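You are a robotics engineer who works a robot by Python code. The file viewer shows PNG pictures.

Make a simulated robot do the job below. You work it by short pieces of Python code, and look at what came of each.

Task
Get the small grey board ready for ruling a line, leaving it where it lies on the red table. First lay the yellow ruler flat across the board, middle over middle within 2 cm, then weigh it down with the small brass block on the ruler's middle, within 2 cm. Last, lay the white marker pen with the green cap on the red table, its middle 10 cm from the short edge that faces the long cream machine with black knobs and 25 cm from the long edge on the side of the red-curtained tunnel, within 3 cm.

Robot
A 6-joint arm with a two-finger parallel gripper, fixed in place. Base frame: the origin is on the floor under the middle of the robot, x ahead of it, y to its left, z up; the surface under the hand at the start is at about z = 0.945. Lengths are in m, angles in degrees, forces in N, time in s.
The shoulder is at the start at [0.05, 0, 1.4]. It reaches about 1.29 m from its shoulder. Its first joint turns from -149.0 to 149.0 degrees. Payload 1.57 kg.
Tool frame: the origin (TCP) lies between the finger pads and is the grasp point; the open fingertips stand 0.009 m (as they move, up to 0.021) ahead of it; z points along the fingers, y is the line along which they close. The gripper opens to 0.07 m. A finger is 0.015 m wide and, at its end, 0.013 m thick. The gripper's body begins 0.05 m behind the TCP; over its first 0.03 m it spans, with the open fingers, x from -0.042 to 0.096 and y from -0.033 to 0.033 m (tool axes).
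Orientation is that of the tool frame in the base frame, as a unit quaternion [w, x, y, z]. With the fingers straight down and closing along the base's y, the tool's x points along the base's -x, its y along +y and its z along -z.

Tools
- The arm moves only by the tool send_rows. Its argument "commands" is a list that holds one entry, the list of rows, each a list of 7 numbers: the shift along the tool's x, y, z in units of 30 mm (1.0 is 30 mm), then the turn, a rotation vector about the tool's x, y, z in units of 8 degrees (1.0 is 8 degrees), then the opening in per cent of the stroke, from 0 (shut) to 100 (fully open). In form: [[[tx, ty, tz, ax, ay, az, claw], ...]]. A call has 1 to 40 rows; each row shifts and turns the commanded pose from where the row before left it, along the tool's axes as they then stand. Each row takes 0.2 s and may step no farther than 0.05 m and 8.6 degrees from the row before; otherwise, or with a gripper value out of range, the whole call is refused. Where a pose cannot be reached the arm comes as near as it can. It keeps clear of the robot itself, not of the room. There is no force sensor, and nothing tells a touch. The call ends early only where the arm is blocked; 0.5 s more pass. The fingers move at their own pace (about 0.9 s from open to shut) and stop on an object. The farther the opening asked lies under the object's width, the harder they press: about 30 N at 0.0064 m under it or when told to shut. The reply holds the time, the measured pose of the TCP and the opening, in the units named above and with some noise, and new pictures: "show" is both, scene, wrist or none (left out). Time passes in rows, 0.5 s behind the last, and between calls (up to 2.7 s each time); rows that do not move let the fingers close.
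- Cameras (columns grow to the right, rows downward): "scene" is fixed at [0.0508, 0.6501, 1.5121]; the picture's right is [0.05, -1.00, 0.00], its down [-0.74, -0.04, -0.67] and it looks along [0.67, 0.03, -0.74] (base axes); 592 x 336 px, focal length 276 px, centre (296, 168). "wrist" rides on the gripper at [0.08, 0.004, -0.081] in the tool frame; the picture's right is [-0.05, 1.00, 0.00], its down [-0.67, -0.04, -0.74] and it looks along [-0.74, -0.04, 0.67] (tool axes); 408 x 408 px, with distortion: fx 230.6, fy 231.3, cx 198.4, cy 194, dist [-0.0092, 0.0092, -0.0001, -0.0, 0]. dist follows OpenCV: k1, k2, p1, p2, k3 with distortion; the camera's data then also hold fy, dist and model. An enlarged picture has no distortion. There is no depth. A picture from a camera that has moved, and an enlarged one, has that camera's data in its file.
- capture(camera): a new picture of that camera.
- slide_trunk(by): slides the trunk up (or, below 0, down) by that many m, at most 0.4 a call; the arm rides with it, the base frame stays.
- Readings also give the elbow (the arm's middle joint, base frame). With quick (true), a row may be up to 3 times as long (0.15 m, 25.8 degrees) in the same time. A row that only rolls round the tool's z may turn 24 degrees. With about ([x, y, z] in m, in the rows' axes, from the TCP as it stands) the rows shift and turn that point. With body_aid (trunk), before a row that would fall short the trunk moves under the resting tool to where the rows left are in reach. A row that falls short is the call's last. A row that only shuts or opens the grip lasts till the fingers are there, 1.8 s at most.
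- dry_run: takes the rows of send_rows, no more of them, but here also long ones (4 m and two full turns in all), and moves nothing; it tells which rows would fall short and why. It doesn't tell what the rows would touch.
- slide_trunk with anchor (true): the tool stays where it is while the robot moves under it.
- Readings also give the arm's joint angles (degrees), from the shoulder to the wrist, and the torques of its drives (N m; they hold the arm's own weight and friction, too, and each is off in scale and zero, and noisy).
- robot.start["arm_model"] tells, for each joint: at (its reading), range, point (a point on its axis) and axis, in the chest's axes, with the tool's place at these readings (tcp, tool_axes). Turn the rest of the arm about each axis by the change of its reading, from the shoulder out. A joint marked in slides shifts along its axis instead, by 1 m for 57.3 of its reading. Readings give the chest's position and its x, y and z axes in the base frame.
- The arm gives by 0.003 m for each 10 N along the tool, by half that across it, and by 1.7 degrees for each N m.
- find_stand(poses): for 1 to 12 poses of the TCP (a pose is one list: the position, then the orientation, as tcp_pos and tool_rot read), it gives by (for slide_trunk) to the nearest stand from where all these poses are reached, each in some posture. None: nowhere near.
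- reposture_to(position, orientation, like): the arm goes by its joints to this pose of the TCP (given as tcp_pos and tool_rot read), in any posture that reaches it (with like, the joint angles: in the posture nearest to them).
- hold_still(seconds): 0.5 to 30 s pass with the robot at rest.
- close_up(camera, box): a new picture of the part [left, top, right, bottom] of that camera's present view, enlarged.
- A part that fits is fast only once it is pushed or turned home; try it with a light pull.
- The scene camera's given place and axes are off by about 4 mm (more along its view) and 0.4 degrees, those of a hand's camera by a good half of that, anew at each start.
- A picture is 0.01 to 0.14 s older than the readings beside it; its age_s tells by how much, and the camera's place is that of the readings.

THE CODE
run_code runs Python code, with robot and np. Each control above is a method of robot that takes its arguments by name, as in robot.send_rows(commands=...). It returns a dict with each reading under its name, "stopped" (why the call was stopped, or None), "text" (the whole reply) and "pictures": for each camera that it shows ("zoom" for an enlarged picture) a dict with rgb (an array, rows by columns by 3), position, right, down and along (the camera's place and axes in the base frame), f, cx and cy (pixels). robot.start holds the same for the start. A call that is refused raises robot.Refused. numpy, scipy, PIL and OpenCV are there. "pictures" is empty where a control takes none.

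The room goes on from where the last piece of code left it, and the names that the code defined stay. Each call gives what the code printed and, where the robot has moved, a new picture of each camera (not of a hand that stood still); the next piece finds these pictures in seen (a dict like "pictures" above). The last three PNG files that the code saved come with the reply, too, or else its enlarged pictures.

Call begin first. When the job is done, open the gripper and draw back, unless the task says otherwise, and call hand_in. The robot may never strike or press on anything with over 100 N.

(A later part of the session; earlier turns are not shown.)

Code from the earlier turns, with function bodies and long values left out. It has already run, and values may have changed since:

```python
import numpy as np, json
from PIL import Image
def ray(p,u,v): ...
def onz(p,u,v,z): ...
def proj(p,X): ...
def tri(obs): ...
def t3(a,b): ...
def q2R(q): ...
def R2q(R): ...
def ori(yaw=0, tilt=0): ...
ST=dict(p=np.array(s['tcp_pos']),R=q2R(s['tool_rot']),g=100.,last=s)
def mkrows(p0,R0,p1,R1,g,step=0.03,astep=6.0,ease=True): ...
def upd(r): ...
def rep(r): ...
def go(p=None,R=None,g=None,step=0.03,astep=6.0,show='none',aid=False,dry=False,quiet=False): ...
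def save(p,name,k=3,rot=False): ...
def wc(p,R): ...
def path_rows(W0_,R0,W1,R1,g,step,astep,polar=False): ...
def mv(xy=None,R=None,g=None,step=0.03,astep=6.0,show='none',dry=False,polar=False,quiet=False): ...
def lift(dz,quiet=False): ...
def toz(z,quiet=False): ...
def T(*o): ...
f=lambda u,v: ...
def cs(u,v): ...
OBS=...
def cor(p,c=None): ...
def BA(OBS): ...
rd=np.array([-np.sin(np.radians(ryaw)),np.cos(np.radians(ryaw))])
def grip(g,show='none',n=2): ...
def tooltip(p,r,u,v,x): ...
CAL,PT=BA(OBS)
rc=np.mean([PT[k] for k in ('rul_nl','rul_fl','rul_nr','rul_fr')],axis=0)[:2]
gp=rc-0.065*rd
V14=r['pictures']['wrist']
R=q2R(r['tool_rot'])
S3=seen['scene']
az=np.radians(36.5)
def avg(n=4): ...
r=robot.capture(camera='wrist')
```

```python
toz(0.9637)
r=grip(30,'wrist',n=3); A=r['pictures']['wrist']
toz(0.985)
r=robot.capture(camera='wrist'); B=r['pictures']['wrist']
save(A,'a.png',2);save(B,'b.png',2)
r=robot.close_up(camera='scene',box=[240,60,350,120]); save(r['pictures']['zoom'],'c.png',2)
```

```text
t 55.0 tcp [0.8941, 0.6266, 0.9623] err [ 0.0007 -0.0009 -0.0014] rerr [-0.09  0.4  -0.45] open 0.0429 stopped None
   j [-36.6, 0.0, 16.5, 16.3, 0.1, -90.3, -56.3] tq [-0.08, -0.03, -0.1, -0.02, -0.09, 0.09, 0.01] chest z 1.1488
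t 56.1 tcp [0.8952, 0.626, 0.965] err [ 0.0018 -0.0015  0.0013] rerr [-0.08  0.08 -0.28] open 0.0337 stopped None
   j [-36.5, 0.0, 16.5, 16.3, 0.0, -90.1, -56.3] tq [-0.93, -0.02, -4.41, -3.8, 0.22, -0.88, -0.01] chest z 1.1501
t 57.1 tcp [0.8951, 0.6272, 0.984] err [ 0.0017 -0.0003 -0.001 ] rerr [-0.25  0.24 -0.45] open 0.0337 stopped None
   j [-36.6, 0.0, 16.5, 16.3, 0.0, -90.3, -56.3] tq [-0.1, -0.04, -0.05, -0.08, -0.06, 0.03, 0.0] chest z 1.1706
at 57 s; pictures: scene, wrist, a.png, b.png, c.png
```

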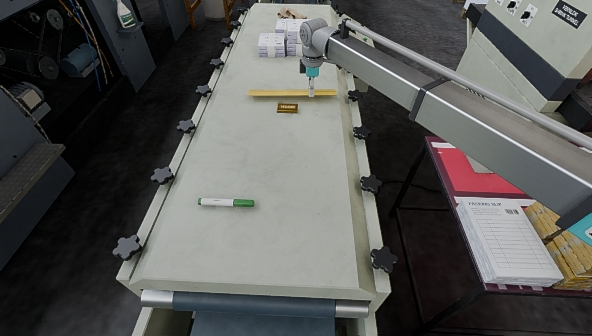

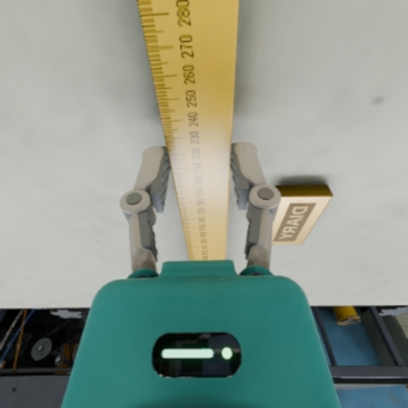

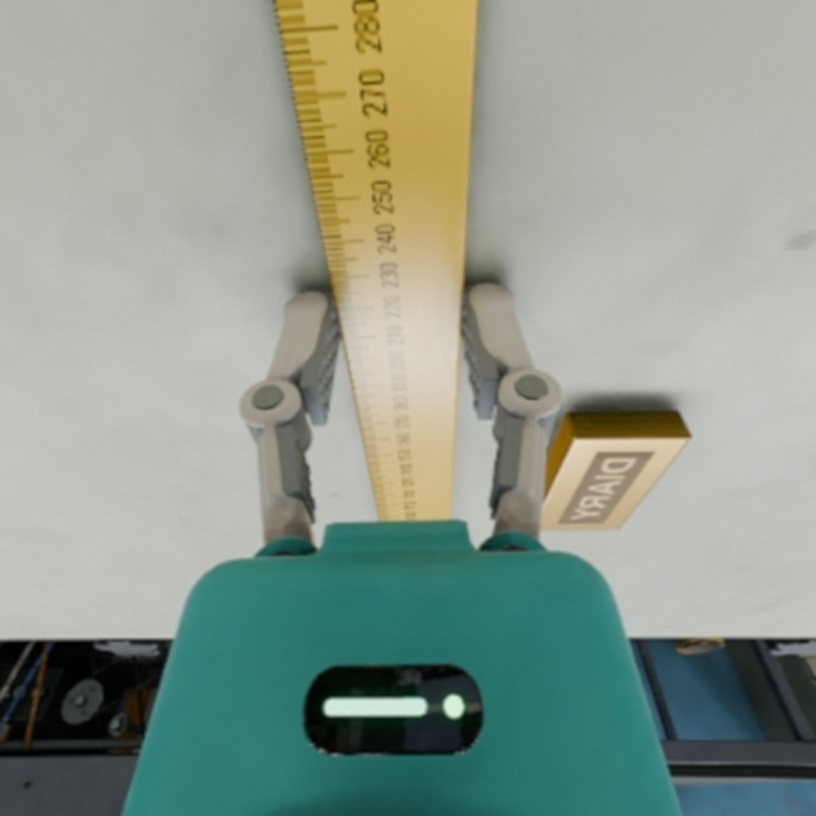

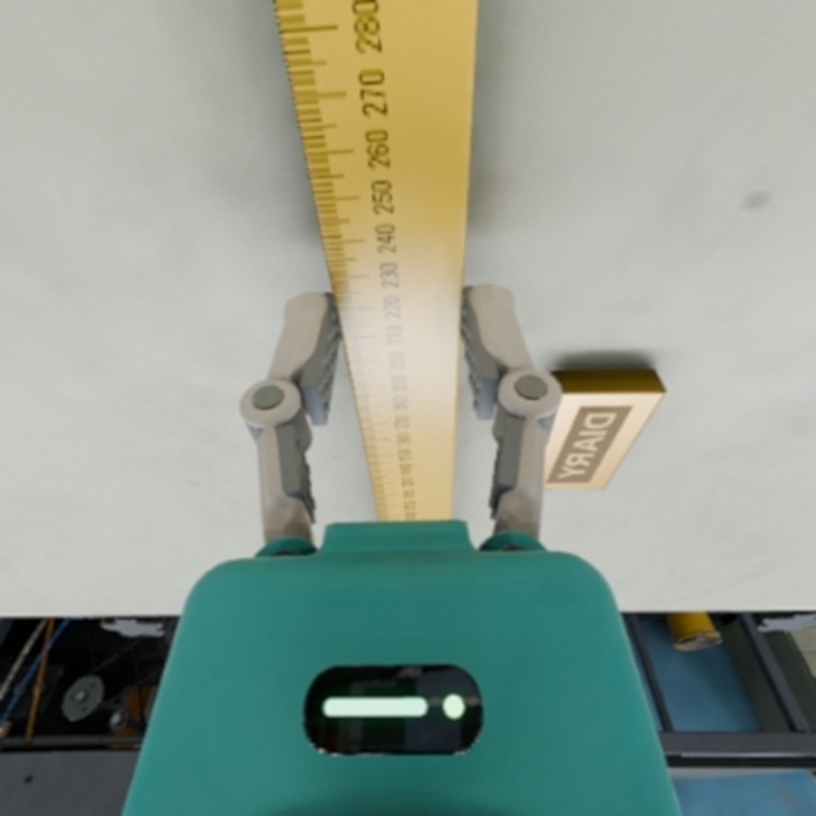

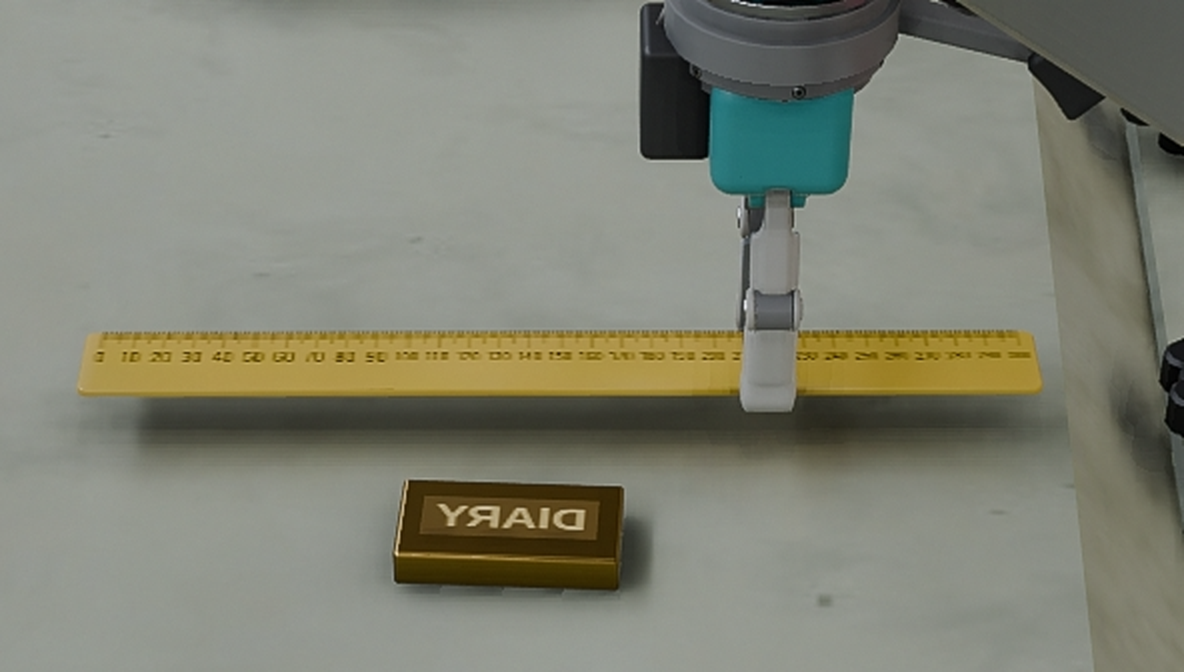

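```python
toz(1.13)
mv([0.72,0.40],ori(0,0),step=0.025,astep=5)
r=mv([0.80,0.15],ori(-90,0),step=0.025,astep=5,show='wrist')
r=mv([0.887,0.05],step=0.02,show='wrist'); V15=r['pictures']['wrist']; save(V15,'a.png')
```

```text
t 59.3 tcp [0.8953, 0.6265, 1.1293] err [ 0.0019 -0.001  -0.0007] rerr [-0.09  0.24 -0.45] open 0.0212 stopped None
   j [-36.5, 0.0, 16.5, 16.3, 0.1, -90.3, -56.3] tq [0.29, -0.01, -0.07, 0.14, -0.01, -0.07, -0.01] chest z 1.3156
t 64.2 tcp [0.7205, 0.3994, 1.1303] err [ 0.0005 -0.0006  0.0003] rerr [ 0.23  0.   -0.46] open 0.0212 stopped None
   j [-30.7, 0.0, 8.7, 8.5, 0.3, -89.9, 31.0] tq [0.04, -0.02, -0.72, -0.59, 0.04, 0.0, 0.03] chest z 1.316
t 68.7 tcp [0.8002, 0.1492, 1.1302] err [ 0.0002 -0.0008  0.0002] rerr [ 0.32  0.   -0.16] open 0.0212 stopped None
   j [-11.1, 0.0, 8.2, 8.1, 0.3, -89.9, 101.3] tq [-0.13, -0.05, 0.51, 0.41, -0.07, 0.02, -0.05] chest z 1.316
t 70.8 tcp [0.8876, 0.048, 1.1292] err [ 0.0006 -0.002  -0.0008] rerr [ 0.32  0.   -0.  ] open 0.0212 stopped None
   j [-3.2, 0.0, 10.4, 10.2, 0.3, -90.0, 93.3] tq [-0.56, 0.0, -0.76, -0.39, -0.03, 0.03, 0.0] chest z 1.316
at 71 s; pictures: scene, wrist, a.png
```

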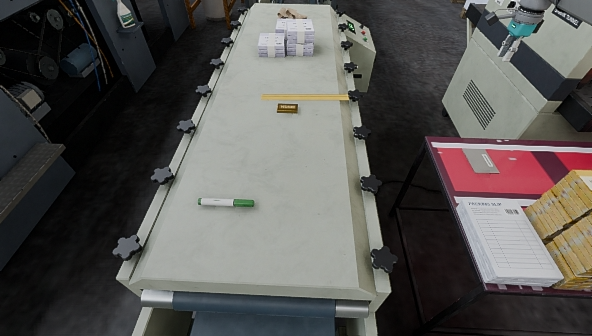

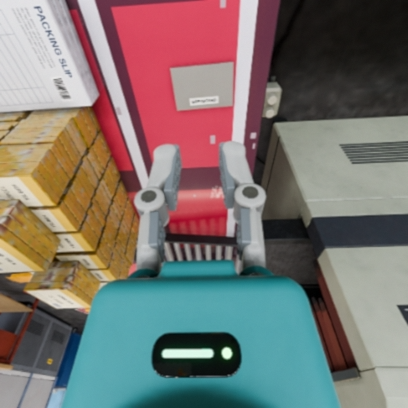

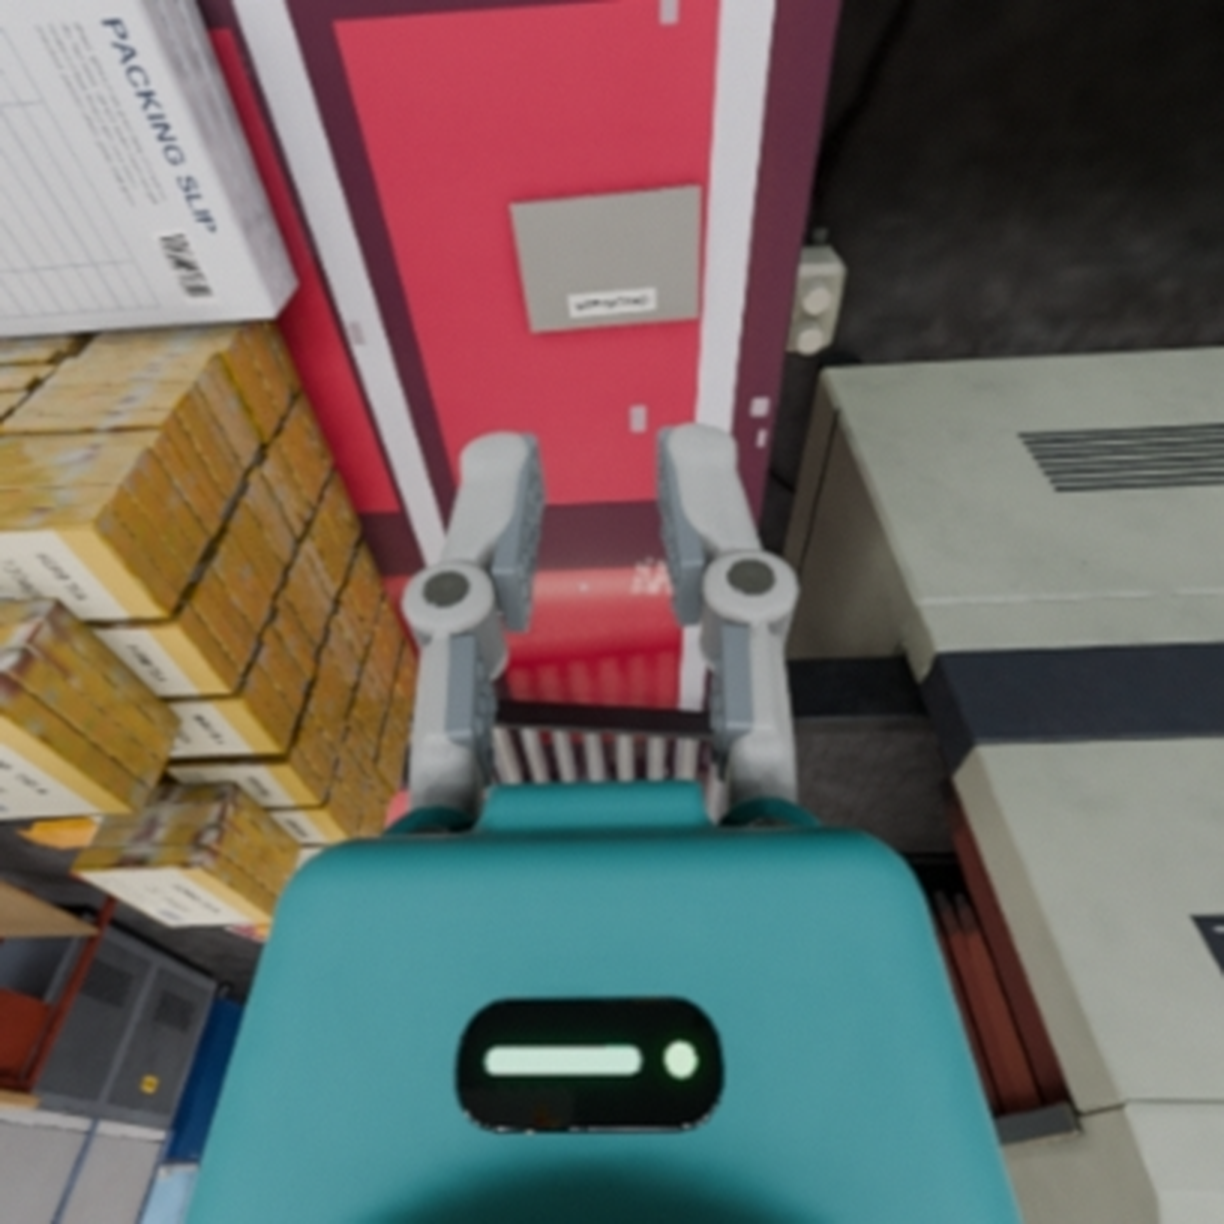

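```python
r=robot.close_up(camera='scene',box=[255,70,375,130]); save(r['pictures']['zoom'],'c.png',2)
mv([0.78,0.35],ori(-45,0),g=100,astep=8)
r=mv([0.76,0.60],ori(0,18),astep=8,show='wrist'); V16=r['pictures']['wrist']
r=mv([0.87,0.66],ori(-90,18),astep=8,show='wrist'); V17=r['pictures']['wrist']
save(V16,'a.png');save(V17,'b.png')
```

```text
t 73.9 tcp [0.7811, 0.3484, 1.1299] err [ 0.0011 -0.0016 -0.0001] rerr [ 0.15  0.06 -0.03] open 0.0699 stopped None
   j [-25.5, 0.0, 9.5, 9.4, 0.2, -90.0, 70.6] tq [-0.73, -0.01, 0.75, 0.65, -0.03, -0.08, 0.04] chest z 1.316
t 77.0 tcp [0.7621, 0.5979, 1.1391] err [ 0.0021 -0.0021 -0.    ] rerr [ 0.   -0.05  0.  ] open 0.0699 stopped None
   j [-37.9, 0.0, 14.2, 14.1, 11.3, -104.1, 39.3] tq [0.36, 0.01, -0.36, -0.22, 0.36, -0.28, 0.05] chest z 1.317
t 80.1 tcp [0.8717, 0.6583, 1.1392] err [ 0.0017 -0.0017  0.0001] rerr [ 0.23  0.35 -0.11] open 0.0699 stopped None
   j [-36.2, 0.0, 15.5, 15.4, 15.1, -79.6, 124.9] tq [0.08, -0.02, -0.46, -0.33, 0.4, 0.33, -0.06] chest z 1.3156
at 80 s; pictures: scene, wrist, c.png, a.png, b.png
```

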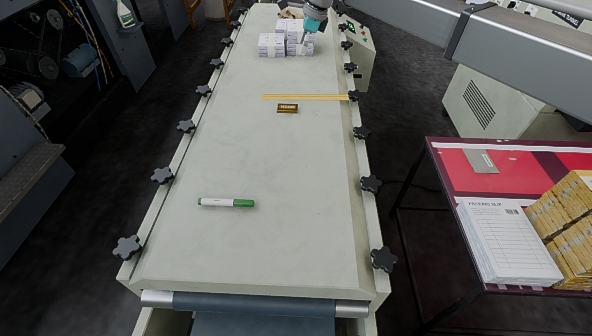

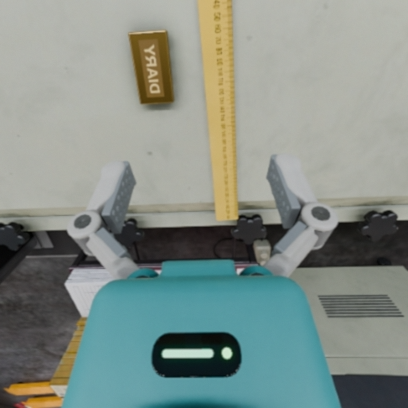

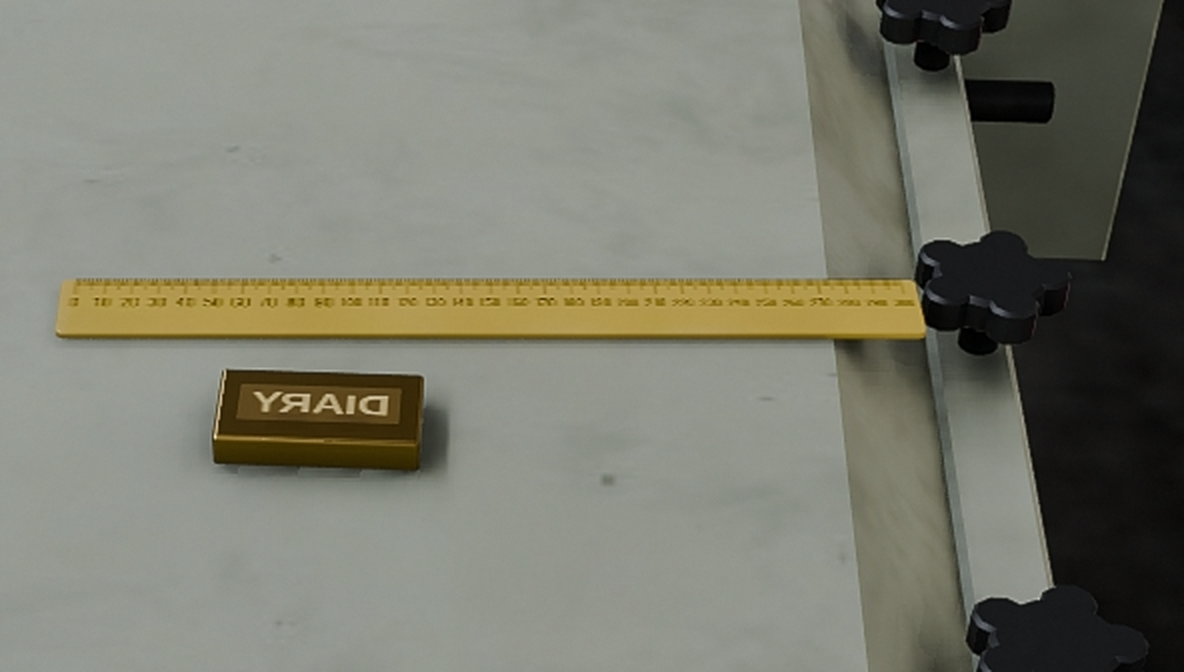

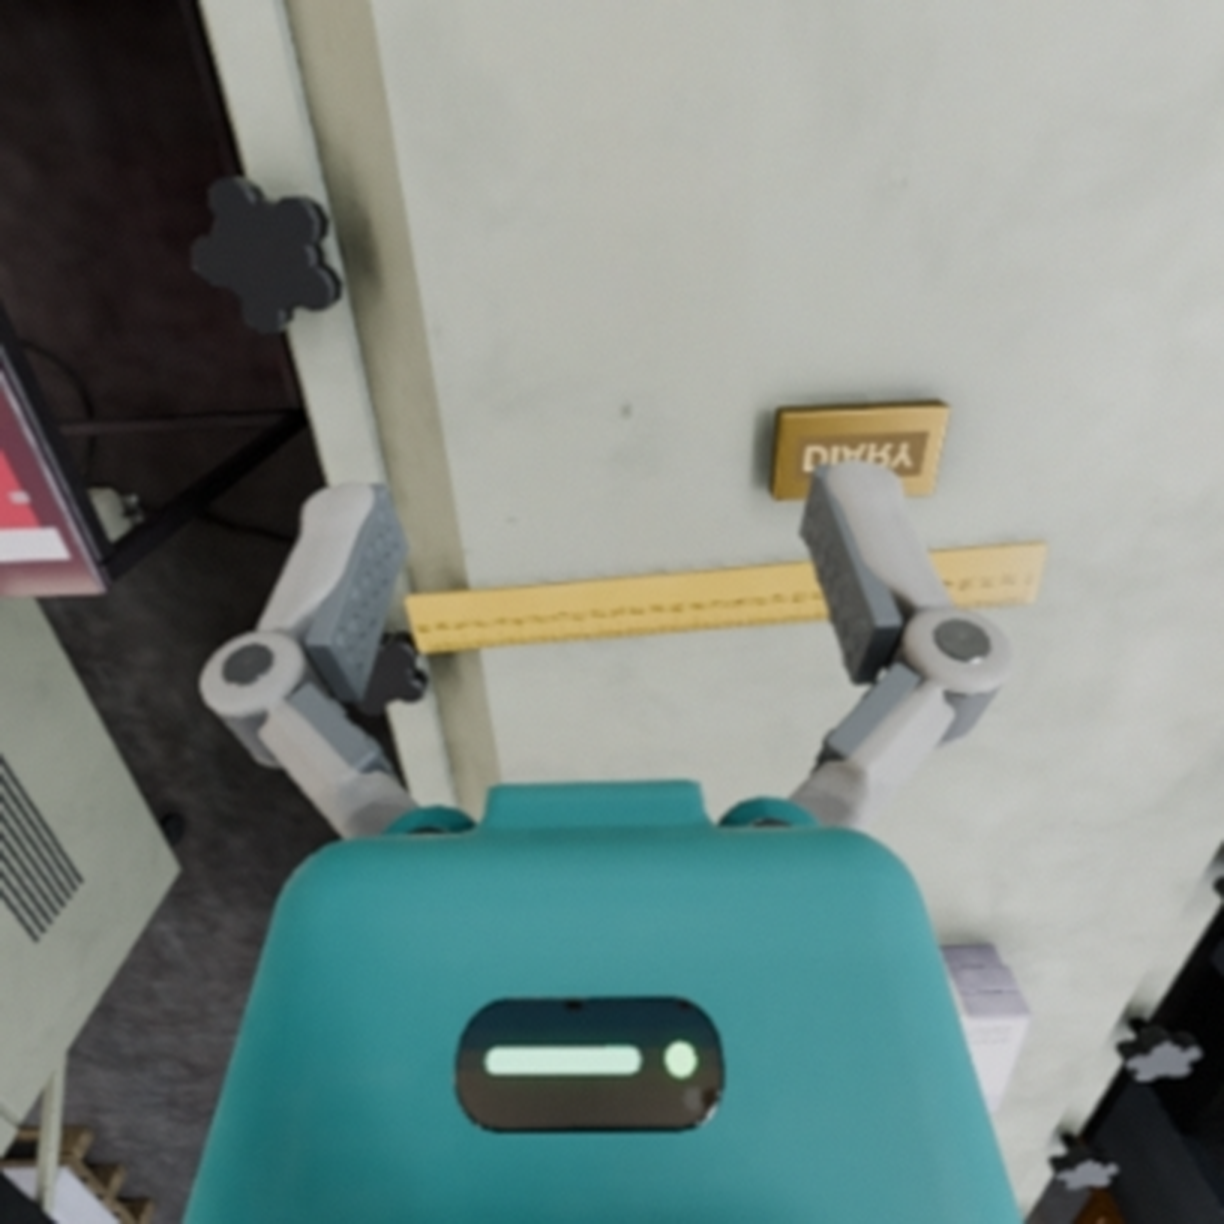

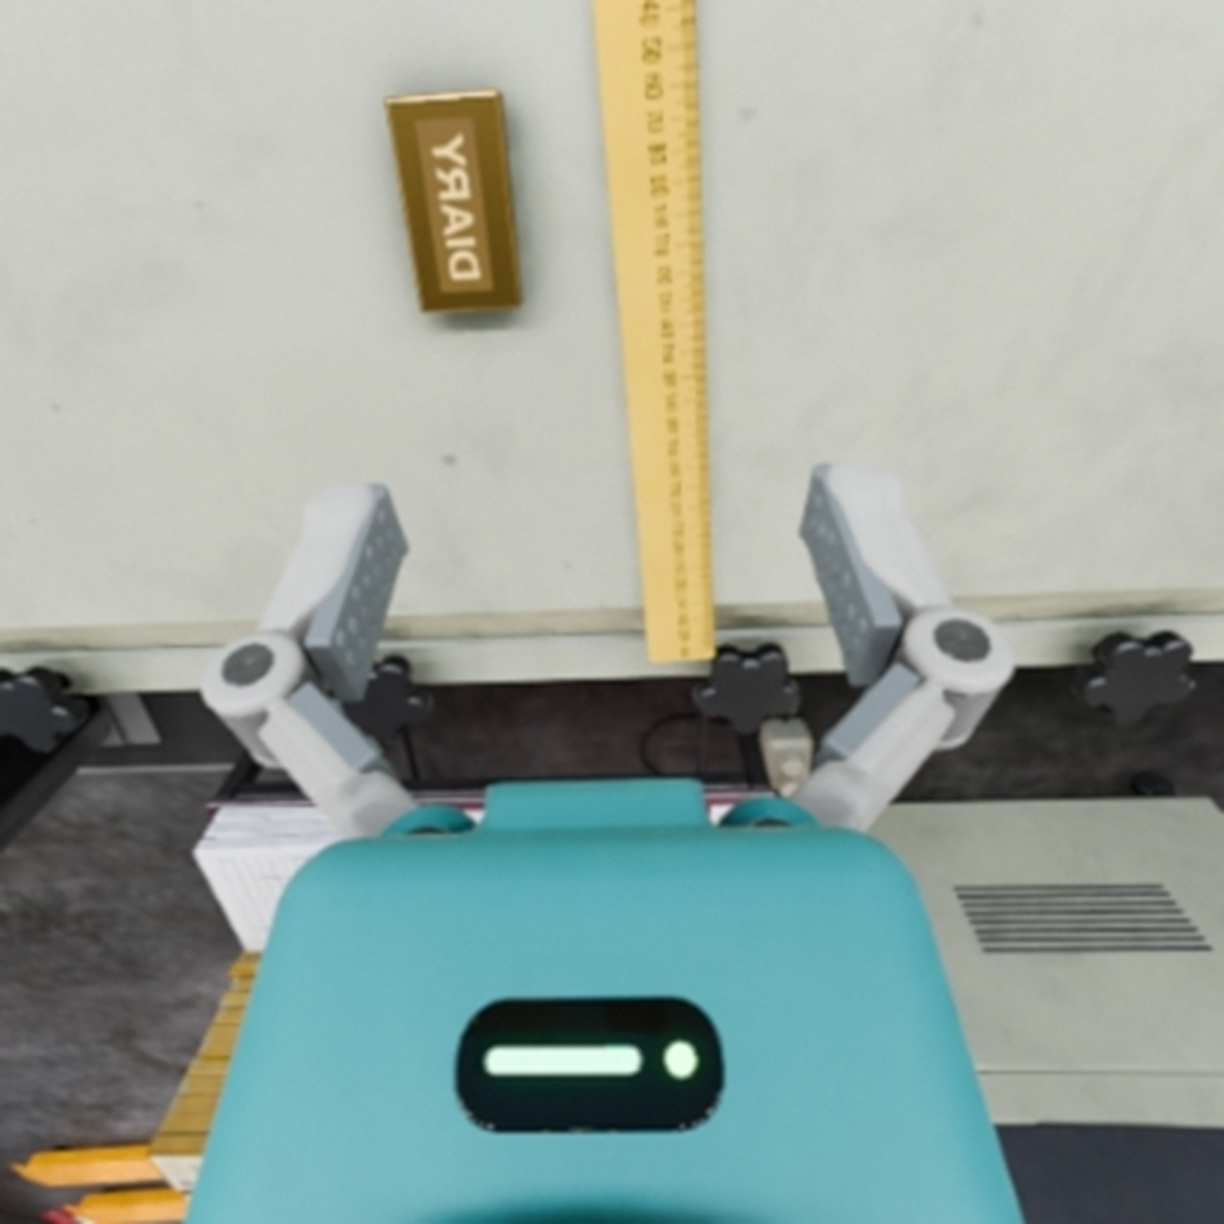

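```python
def Tc(*o): return tri([(cor(p),u/3,v/3) for p,u,v in o])
print(Tc((V16,404,595),(V17,650,662))); print(Tc((V16,418,654),(V17,715,658)))
c4=[onz(cor(V16),u/3,v/3,0.947) for u,v in [(404,595),(418,654),(1047,542),(1036,602)]]
print(np.array(c4)); rc=np.mean(c4,axis=0)[:2]
d=(c4[2]+c4[3]-c4[0]-c4[1])/2; print(rc,np.linalg.norm(d),np.degrees(np.arctan2(-d[0],d[1])))
print([onz(cor(V17),u/3,v/3,0.947) for u,v in [(650,662),(715,658),(593,2),(695,2)]])
print('block',[onz(cor(V17),u/3,v/3,0.9555) for u,v in [(386,100),(497,93),(519,307),(421,311)]])
OBS['b1'].append((V15,511,204));OBS['b2'].append((V15,532,332));OBS['b3'].append((V15,697,318));OBS['b4'].append((V15,700,185))
OBS['redc'].append((V15,333,21));OBS['mark'].append((V15,358,333));OBS['mark2'].append((V15,638,418));OBS['mark3'].append((V15,669,10))
OBS['spotA']+= [(V14,1172,329),(V16,627,410),(V17,450,460)]
OBS['spotB']+= [(V17,747,114)]
OBS['corner']+=[(V16,107,593)]
CAL,PT=BA(OBS)
for k,v in PT.items(): print(k,v)
```

```text
(array([0.8867, 0.4894, 0.9417]), [0.0004, 0.0004])
(array([0.9213, 0.4916, 0.944 ]), [0.0013, 0.0013])
[[0.8839 0.491  0.947 ]
 [0.9203 0.4915 0.947 ]
 [0.8671 0.8017 0.947 ]
 [0.9004 0.8052 0.947 ]]
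[0.8929 0.6474] 0.31269549742839164 3.361020115496554
[array([0.8863, 0.4938, 0.947 ]), array([0.9202, 0.4952, 0.947 ]), array([0.8711, 0.7645, 0.947 ]), array([0.9049, 0.7626, 0.947 ])]
block [array([0.7988, 0.741 , 0.9555]), array([0.8373, 0.7409, 0.9555]), array([0.8374, 0.6723, 0.9555]), array([0.7987, 0.6728, 0.9555])]
cal [ 0.0901 -0.1932 -0.0396] [ 0.0001  0.001  -0.0022] rms 0.4488624285997525
spotA [0.7965 0.6057 0.9453]
spotB [0.9238 0.7289 0.9449]
spotC [0.7171 0.711  0.9503]
spotD [0.9983 0.7506 0.9435]
spotE [0.8462 0.5484 0.9444]
blk_nl [0.7982 0.6707 0.9566]
blk_fl [0.837  0.6707 0.9564]
blk_fr [0.8369 0.7388 0.9559]
blk_nr [0.7981 0.7387 0.9564]
rul_nl [0.8827 0.5362 0.9475]
rul_fl [0.9165 0.5383 0.9477]
rul_nr [0.8646 0.8461 0.9484]
corner [1.0368 0.0851 0.6612]
redc [0.7215 0.0528 0.6589]
redc2 [ 0.7215 -0.3529  0.6633]
b1 [ 0.817  -0.0578  0.6641]
b2 [ 0.8205 -0.1578  0.6641]
b3 [ 0.9576 -0.1535  0.6657]
b4 [ 0.9558 -0.0532  0.6661]
mark [ 0.6711 -0.1531  0.6612]
mark2 [ 0.9086 -0.253   0.6616]
mark3 [0.9317 0.0471 0.6613]
rul_fr [0.8987 0.848  0.9489]
at 80 s; pictures: none, as the robot has not moved
```

```python
rc=np.array([0.8935,0.647]); ryaw=3.3
mv([0.86,0.62],ori(0,0),astep=8,quiet=True)
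mv(rc,ori(90+ryaw,10),astep=8,g=63)
toz(1.0); toz(0.977)
r=robot.capture(camera='wrist'); V18=r['pictures']['wrist']; save(V18,'a.png')
r=robot.close_up(camera='scene',box=[255,60,365,120]); save(r['pictures']['zoom'],'c.png',2)
```

```text
t 86.6 tcp [0.8956, 0.6459, 1.1326] err [ 0.0021 -0.0011 -0.0002] rerr [ 0.17  0.37 -0.08] open 0.0441 stopped None
   j [-38.7, 0.0, 17.3, 17.2, -7.8, -95.9, -54.9] tq [0.31, -0.02, -0.02, -0.13, -0.25, -0.05, -0.02] chest z 1.3156
t 88.6 tcp [0.8939, 0.6449, 0.9996] err [ 0.0004 -0.0021 -0.0004] rerr [-0.23  0.27 -0.15] open 0.0441 stopped None
   j [-38.8, 0.0, 17.3, 17.2, -8.0, -96.1, -54.8] tq [-0.05, 0.0, -0.1, 0.07, -0.18, -0.12, 0.0] chest z 1.1837
t 89.5 tcp [0.8947, 0.6444, 0.9771] err [ 0.0012 -0.0026  0.0001] rerr [-0.23  0.27 -0.15] open 0.0441 stopped None
   j [-38.8, 0.0, 17.3, 17.2, -8.0, -96.1, -54.8] tq [-0.12, -0.02, -0.21, 0.13, -0.19, -0.15, 0.0] chest z 1.1597
at 90 s; pictures: scene, wrist, a.png, c.png
```

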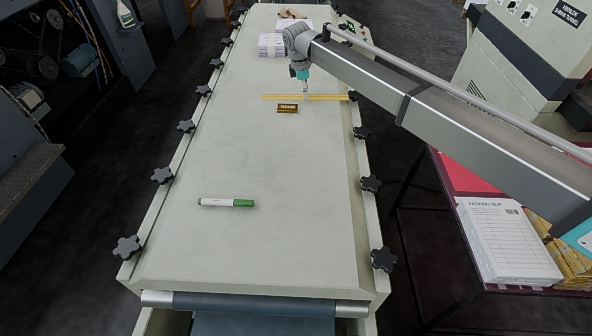

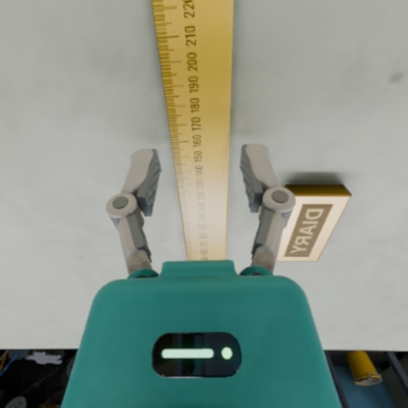

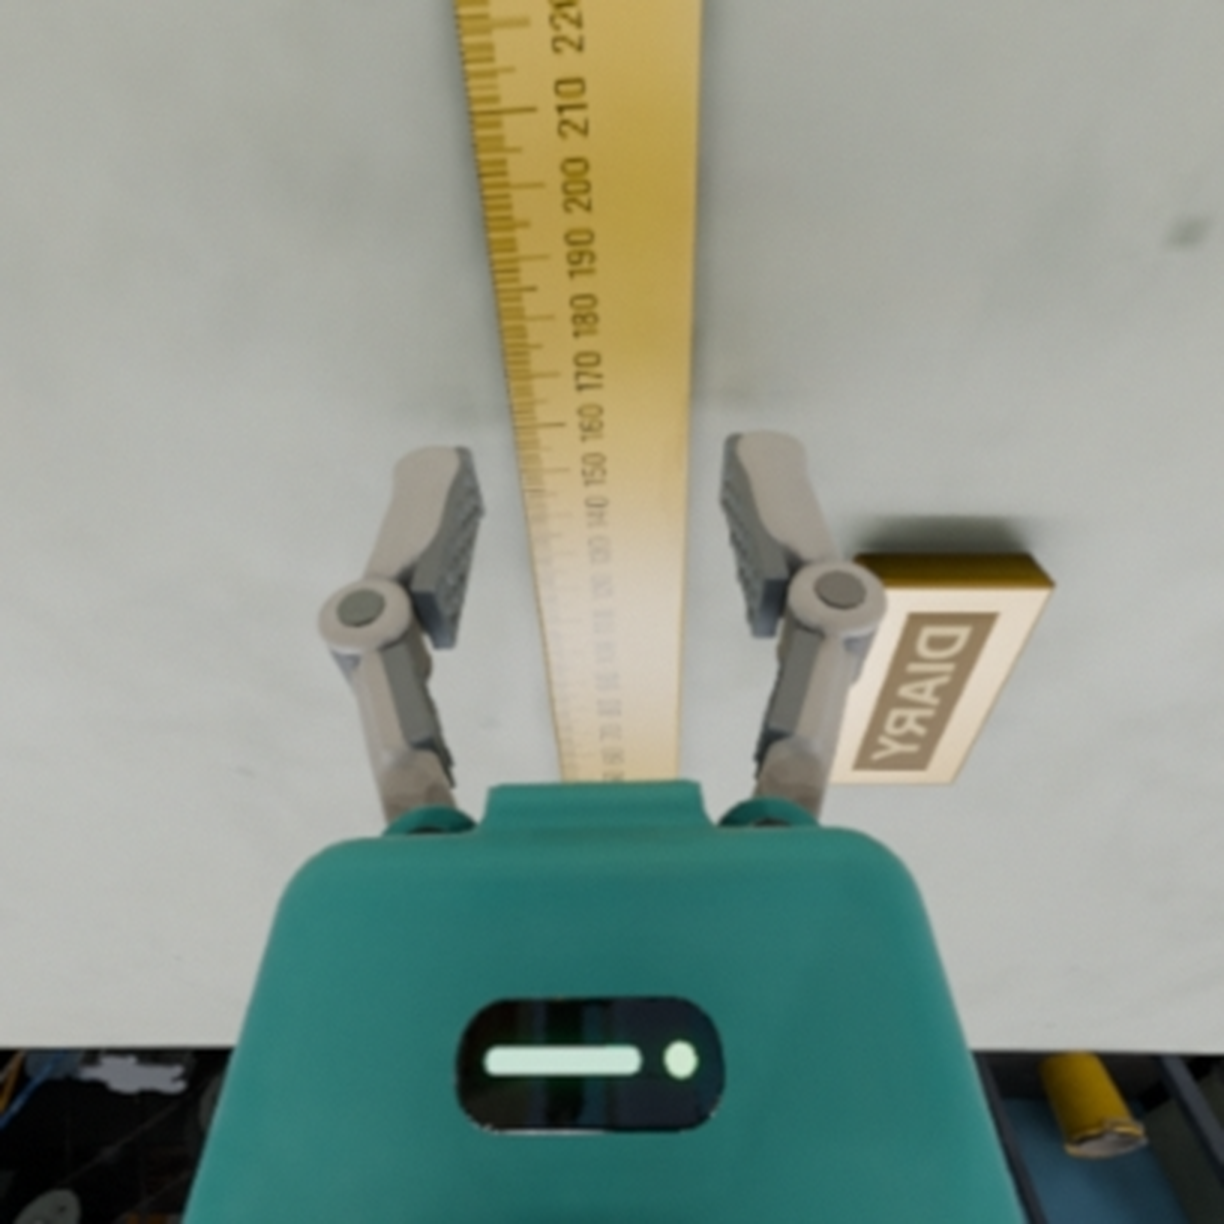

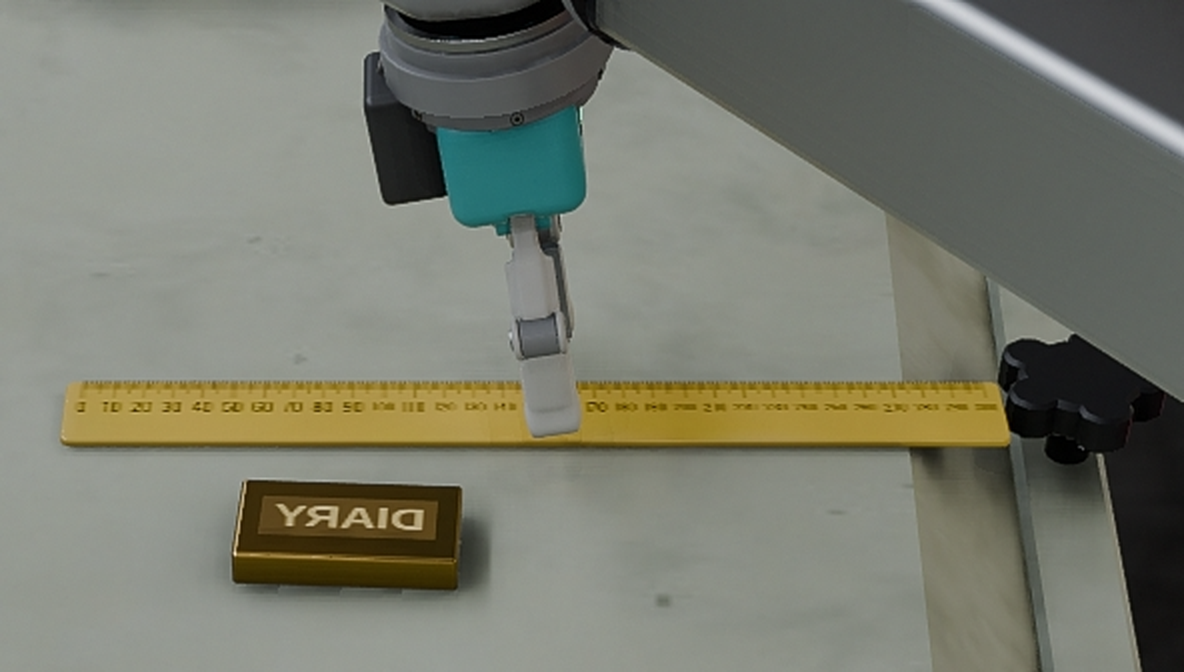

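```python
r=ST['last']; R=q2R(r['tool_rot'])
for u,v in [(453,2),(508,400),(561,778),(703,2),(691,400),(678,778),(596,470)]:
    X=onz(cor(V18),u/3,v/3,0.9475); print(X,R.inv().apply(X-r['tcp_pos']))
mv(ST['p'][:2]+[-0.0008,0.0025])
toz(0.9675); toz(0.9648)
r=grip(0,'wrist',n=3); A=r['pictures']['wrist']
box=[255,75,355,110]
Z0=robot.close_up(camera='scene',box=box)['pictures']['zoom']
toz(0.972)
Z1=robot.close_up(camera='scene',box=box)['pictures']['zoom']
B=robot.capture(camera='wrist')['pictures']['wrist']
rep(upd(robot.hold_still(seconds=20)))
Z2=robot.close_up(camera='scene',box=box)['pictures']['zoom']
C=robot.capture(camera='wrist')['pictures']['wrist']
Image.fromarray(np.vstack([z['rgb'][80:260] for z in (Z0,Z1,Z2)])).resize((1184,1080),Image.LANCZOS).save('a.png')
Image.fromarray(np.hstack([z['rgb'][:280,120:290] for z in (A,B,C)])).resize((510*3,840),Image.LANCZOS).save('b.png')
```

```text
[0.9146 0.5761 0.9475] [ 0.0629 -0.0162  0.0413]
[0.9113 0.6343 0.9475] [ 0.0056 -0.0162  0.031 ]
[0.9046 0.7514 0.9475] [-0.1098 -0.0159  0.0102]
[0.8798 0.5761 0.9475] [0.0611 0.0185 0.0412]
[0.8764 0.6342 0.9475] [0.0038 0.0187 0.0309]
[0.8701 0.7509 0.9475] [-0.1113  0.0186  0.0101]
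[0.8945 0.6493 0.9475] [-0.01   -0.0002  0.0283]
t 90.2 tcp [0.8948, 0.6476, 0.9771] err [ 0.0021 -0.0019  0.0001] rerr [-0.23  0.27 -0.15] open 0.0441 stopped None
   j [-38.9, 0.0, 17.4, 17.2, -8.0, -96.1, -54.7] tq [0.34, 0.0, -0.53, -0.31, -0.28, -0.22, -0.04] chest z 1.1594
t 91.0 tcp [0.895, 0.6474, 0.9667] err [ 0.0023 -0.0021 -0.0008] rerr [-0.23  0.27 -0.15] open 0.0441 stopped None
   j [-38.8, 0.0, 17.4, 17.2, -8.0, -96.1, -54.7] tq [0.1, -0.01, -0.09, 0.09, -0.19, -0.14, 0.0] chest z 1.1511
t 91.6 tcp [0.8949, 0.6476, 0.9647] err [ 0.0022 -0.0019 -0.0001] rerr [-0.23  0.27 -0.15] open 0.0441 stopped None
   j [-38.9, 0.0, 17.3, 17.2, -8.0, -96.1, -54.7] tq [-0.16, -0.03, -0.32, -0.24, -0.19, -0.16, 0.0] chest z 1.1493
t 93.0 tcp [0.8956, 0.6461, 0.9671] err [ 0.0029 -0.0034  0.0023] rerr [ 0.1  -0.04 -0.12] open 0.0341 stopped None
   j [-38.9, 0.0, 17.4, 17.2, -8.1, -95.9, -54.7] tq [-1.28, -0.02, -2.53, -1.95, 0.29, -0.55, -0.03] chest z 1.1482
t 93.6 tcp [0.8945, 0.6472, 0.9726] err [ 0.0018 -0.0023  0.0006] rerr [-0.16  0.36 -0.08] open 0.0341 stopped None
   j [-38.8, 0.0, 17.4, 17.2, -8.0, -96.1, -54.7] tq [-0.6, 0.01, -0.23, -0.14, -0.14, -0.19, 0.03] chest z 1.1551
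t 113.6 tcp [0.8948, 0.6466, 0.9718] err [ 0.0021 -0.0029 -0.0002] rerr [-0.16  0.36 -0.08] open 0.0341 stopped None
   j [-38.9, 0.0, 17.4, 17.2, -8.0, -96.1, -54.7] tq [0.03, -0.04, -0.42, -0.04, -0.21, -0.16, 0.01] chest z 1.1548
at 114 s; pictures: scene, wrist, a.png, b.png
```

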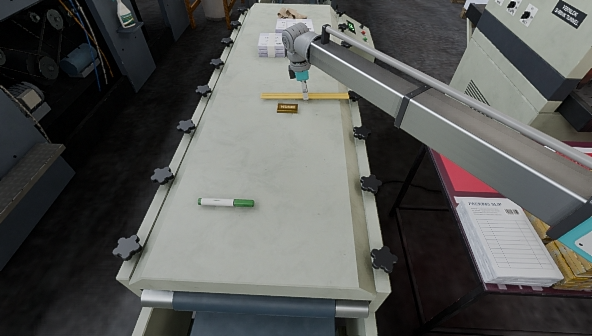

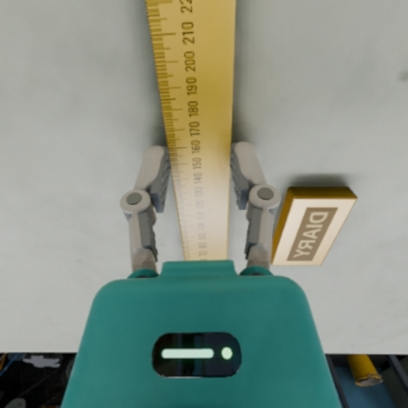

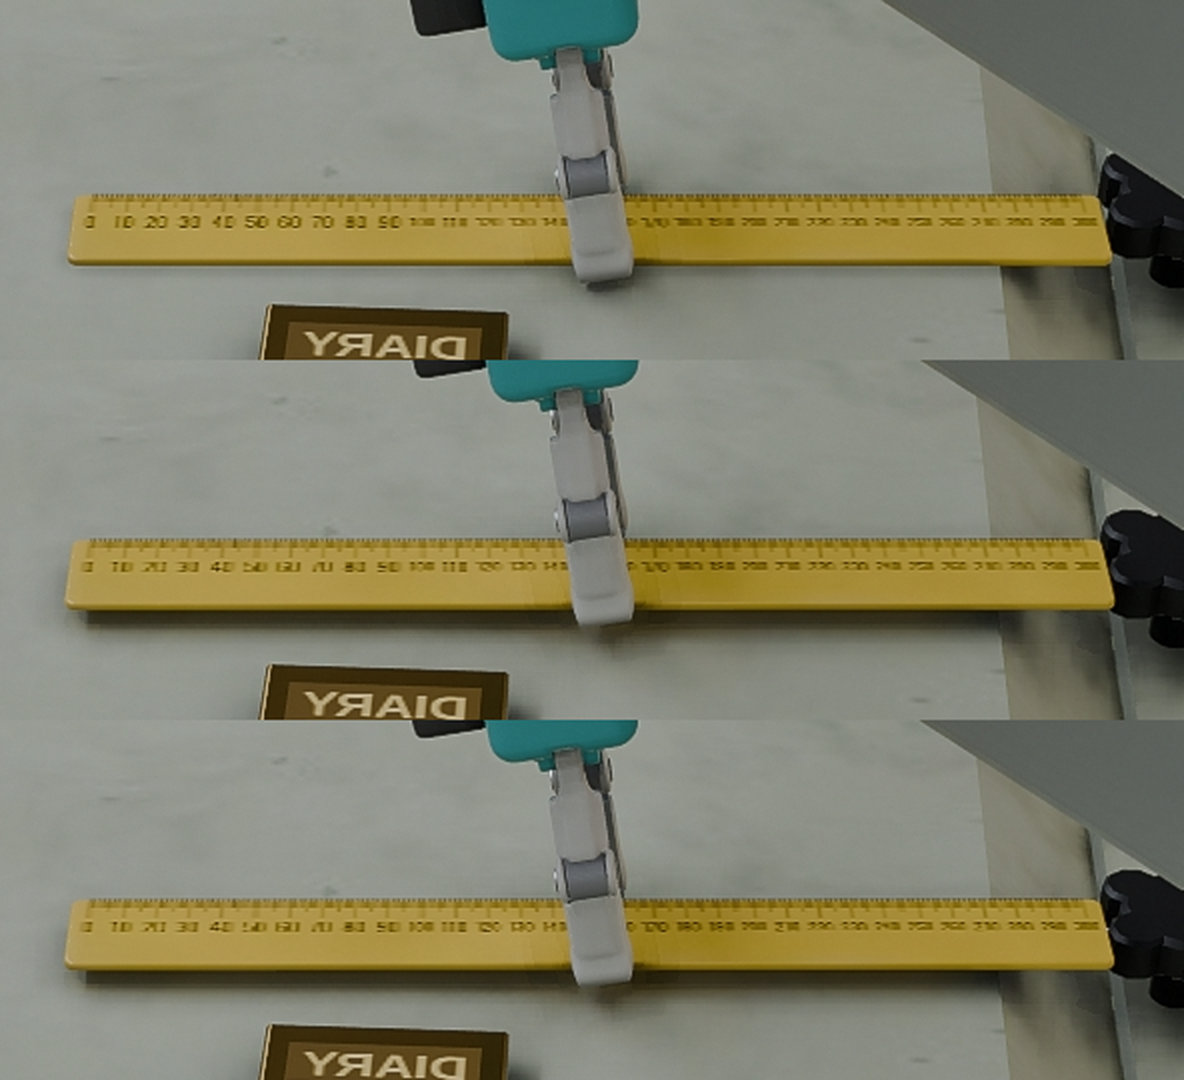

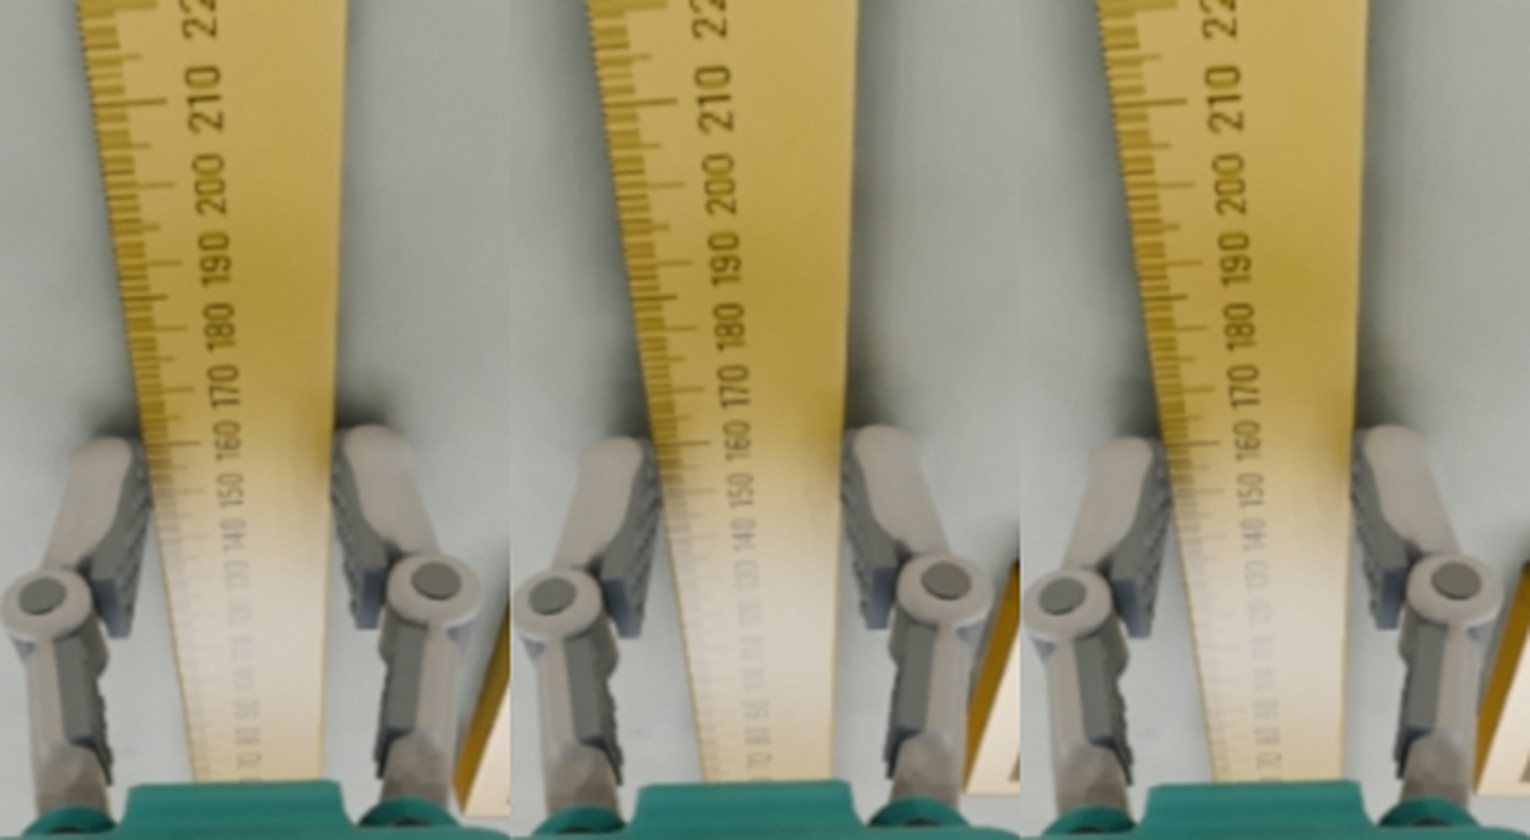

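```python
def held(lo):
    o=ST['last']['opening']
    if o<lo: raise RuntimeError('lost it: opening %s'%o)
def steps(z,dz=0.02,lo=None):
    n=int(np.ceil(abs(z-ST['p'][2])/dz)); z0=ST['p'][2]
    for i in range(1,n+1):
        toz(z0+(z-z0)*i/n,quiet=(i<n))
        if lo: held(lo)
ims=[C]
mv(ST['p'][:2]+[0,0.015],step=0.005); held(0.03)
steps(1.0,0.01,0.03)
ims.append(robot.capture(camera='wrist')['pictures']['wrist'])
r=mv([0.74,0.70],ori(90,10),step=0.015,show='wrist'); held(0.03); ims.append(r['pictures']['wrist'])
Image.fromarray(np.hstack([z['rgb'][:280,120:290] for z in ims])).resize((510*3,840),Image.LANCZOS).save('b.png')
```

```text
t 115.1 tcp [0.8945, 0.6623, 0.9722] err [ 0.0018 -0.0022  0.0002] rerr [-0.07  0.28 -0.07] open 0.0341 stopped None
   j [-39.5, 0.0, 17.6, 17.5, -7.9, -96.2, -54.1] tq [-0.28, -0.03, 0.03, 0.19, -0.18, -0.17, 0.02] chest z 1.1554
t 117.5 tcp [0.8959, 0.6616, 1.0005] err [ 0.0032 -0.0029  0.0005] rerr [-0.07  0.28 -0.07] open 0.0341 stopped None
   j [-39.5, 0.0, 17.6, 17.5, -7.9, -96.2, -54.1] tq [-0.42, -0.01, 0.24, 0.2, -0.23, -0.17, 0.03] chest z 1.1822
t 120.4 tcp [0.743, 0.6992, 1.0] err [ 0.003  -0.0008  0.    ] rerr [-0.06  0.01  0.08] open 0.0341 stopped None
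   j [-46.5, 0.0, 15.1, 15.0, -6.9, -97.2, -44.0] tq [0.3, 0.0, 0.58, 0.31, -0.2, -0.26, 0.02] chest z 1.1822
at 120 s; pictures: scene, wrist, b.png
```

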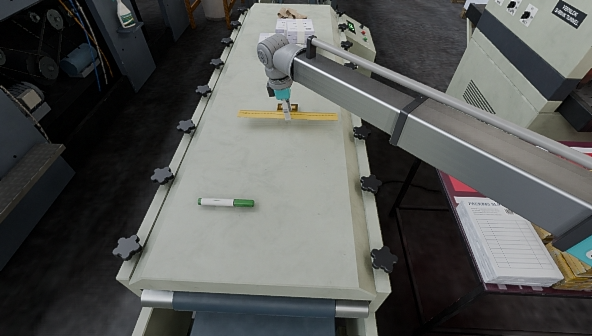

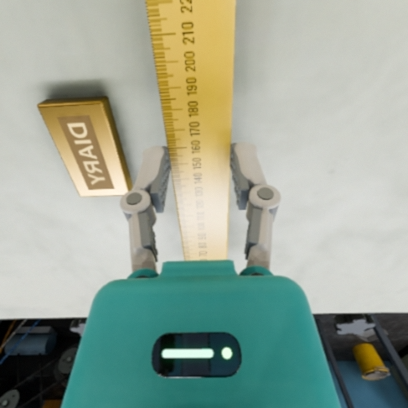

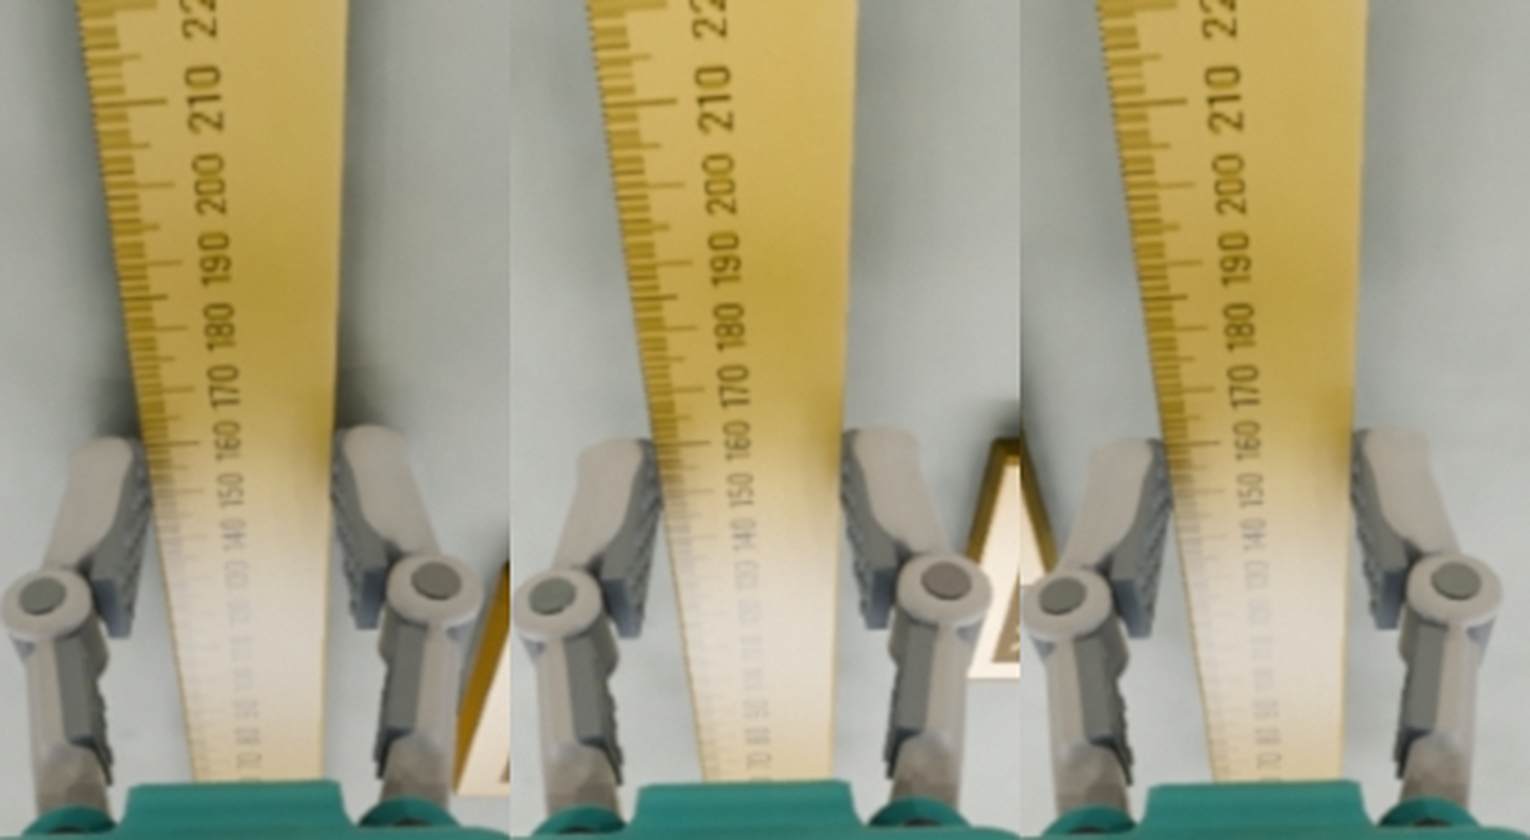

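```python
steps(1.025,0.0125,0.03)
r=mv([0.886,-0.06],ori(91.9,10),step=0.018,show='wrist'); held(0.03)
steps(0.86,0.025,0.03)
r=robot.capture(camera='wrist'); V19=r['pictures']['wrist']; save(V19,'a.png')
r=robot.close_up(camera='scene',box=[400,60,592,280]); save(r['pictures']['zoom'],'c.png',2)
```

```text
t 122.0 tcp [0.7422, 0.6984, 1.0263] err [ 0.0022 -0.0016  0.0013] rerr [-0.06  0.01  0.08] open 0.0341 stopped None
   j [-46.5, 0.0, 15.1, 15.0, -6.9, -97.3, -43.9] tq [-0.26, -0.03, 0.14, 0.14, -0.21, -0.14, 0.03] chest z 1.21
t 132.1 tcp [0.8874, -0.0615, 1.0245] err [ 0.0014 -0.0015 -0.0005] rerr [-0.23  0.12 -0.45] open 0.0341 stopped None
   j [2.0, 0.0, 10.3, 10.2, -10.2, -89.5, -93.4] tq [0.56, -0.02, 0.64, 0.54, -0.35, 0.04, -0.02] chest z 1.2079
t 138.3 tcp [0.8878, -0.0631, 0.8599] err [ 0.0018 -0.0031 -0.0001] rerr [-0.23  0.12 -0.45] open 0.0341 stopped None
   j [2.0, 0.0, 10.3, 10.2, -10.2, -89.5, -93.4] tq [-0.2, -0.02, -0.15, 0.25, -0.24, 0.01, 0.0] chest z 1.0427
at 138 s; pictures: scene, wrist, a.png, c.png
```

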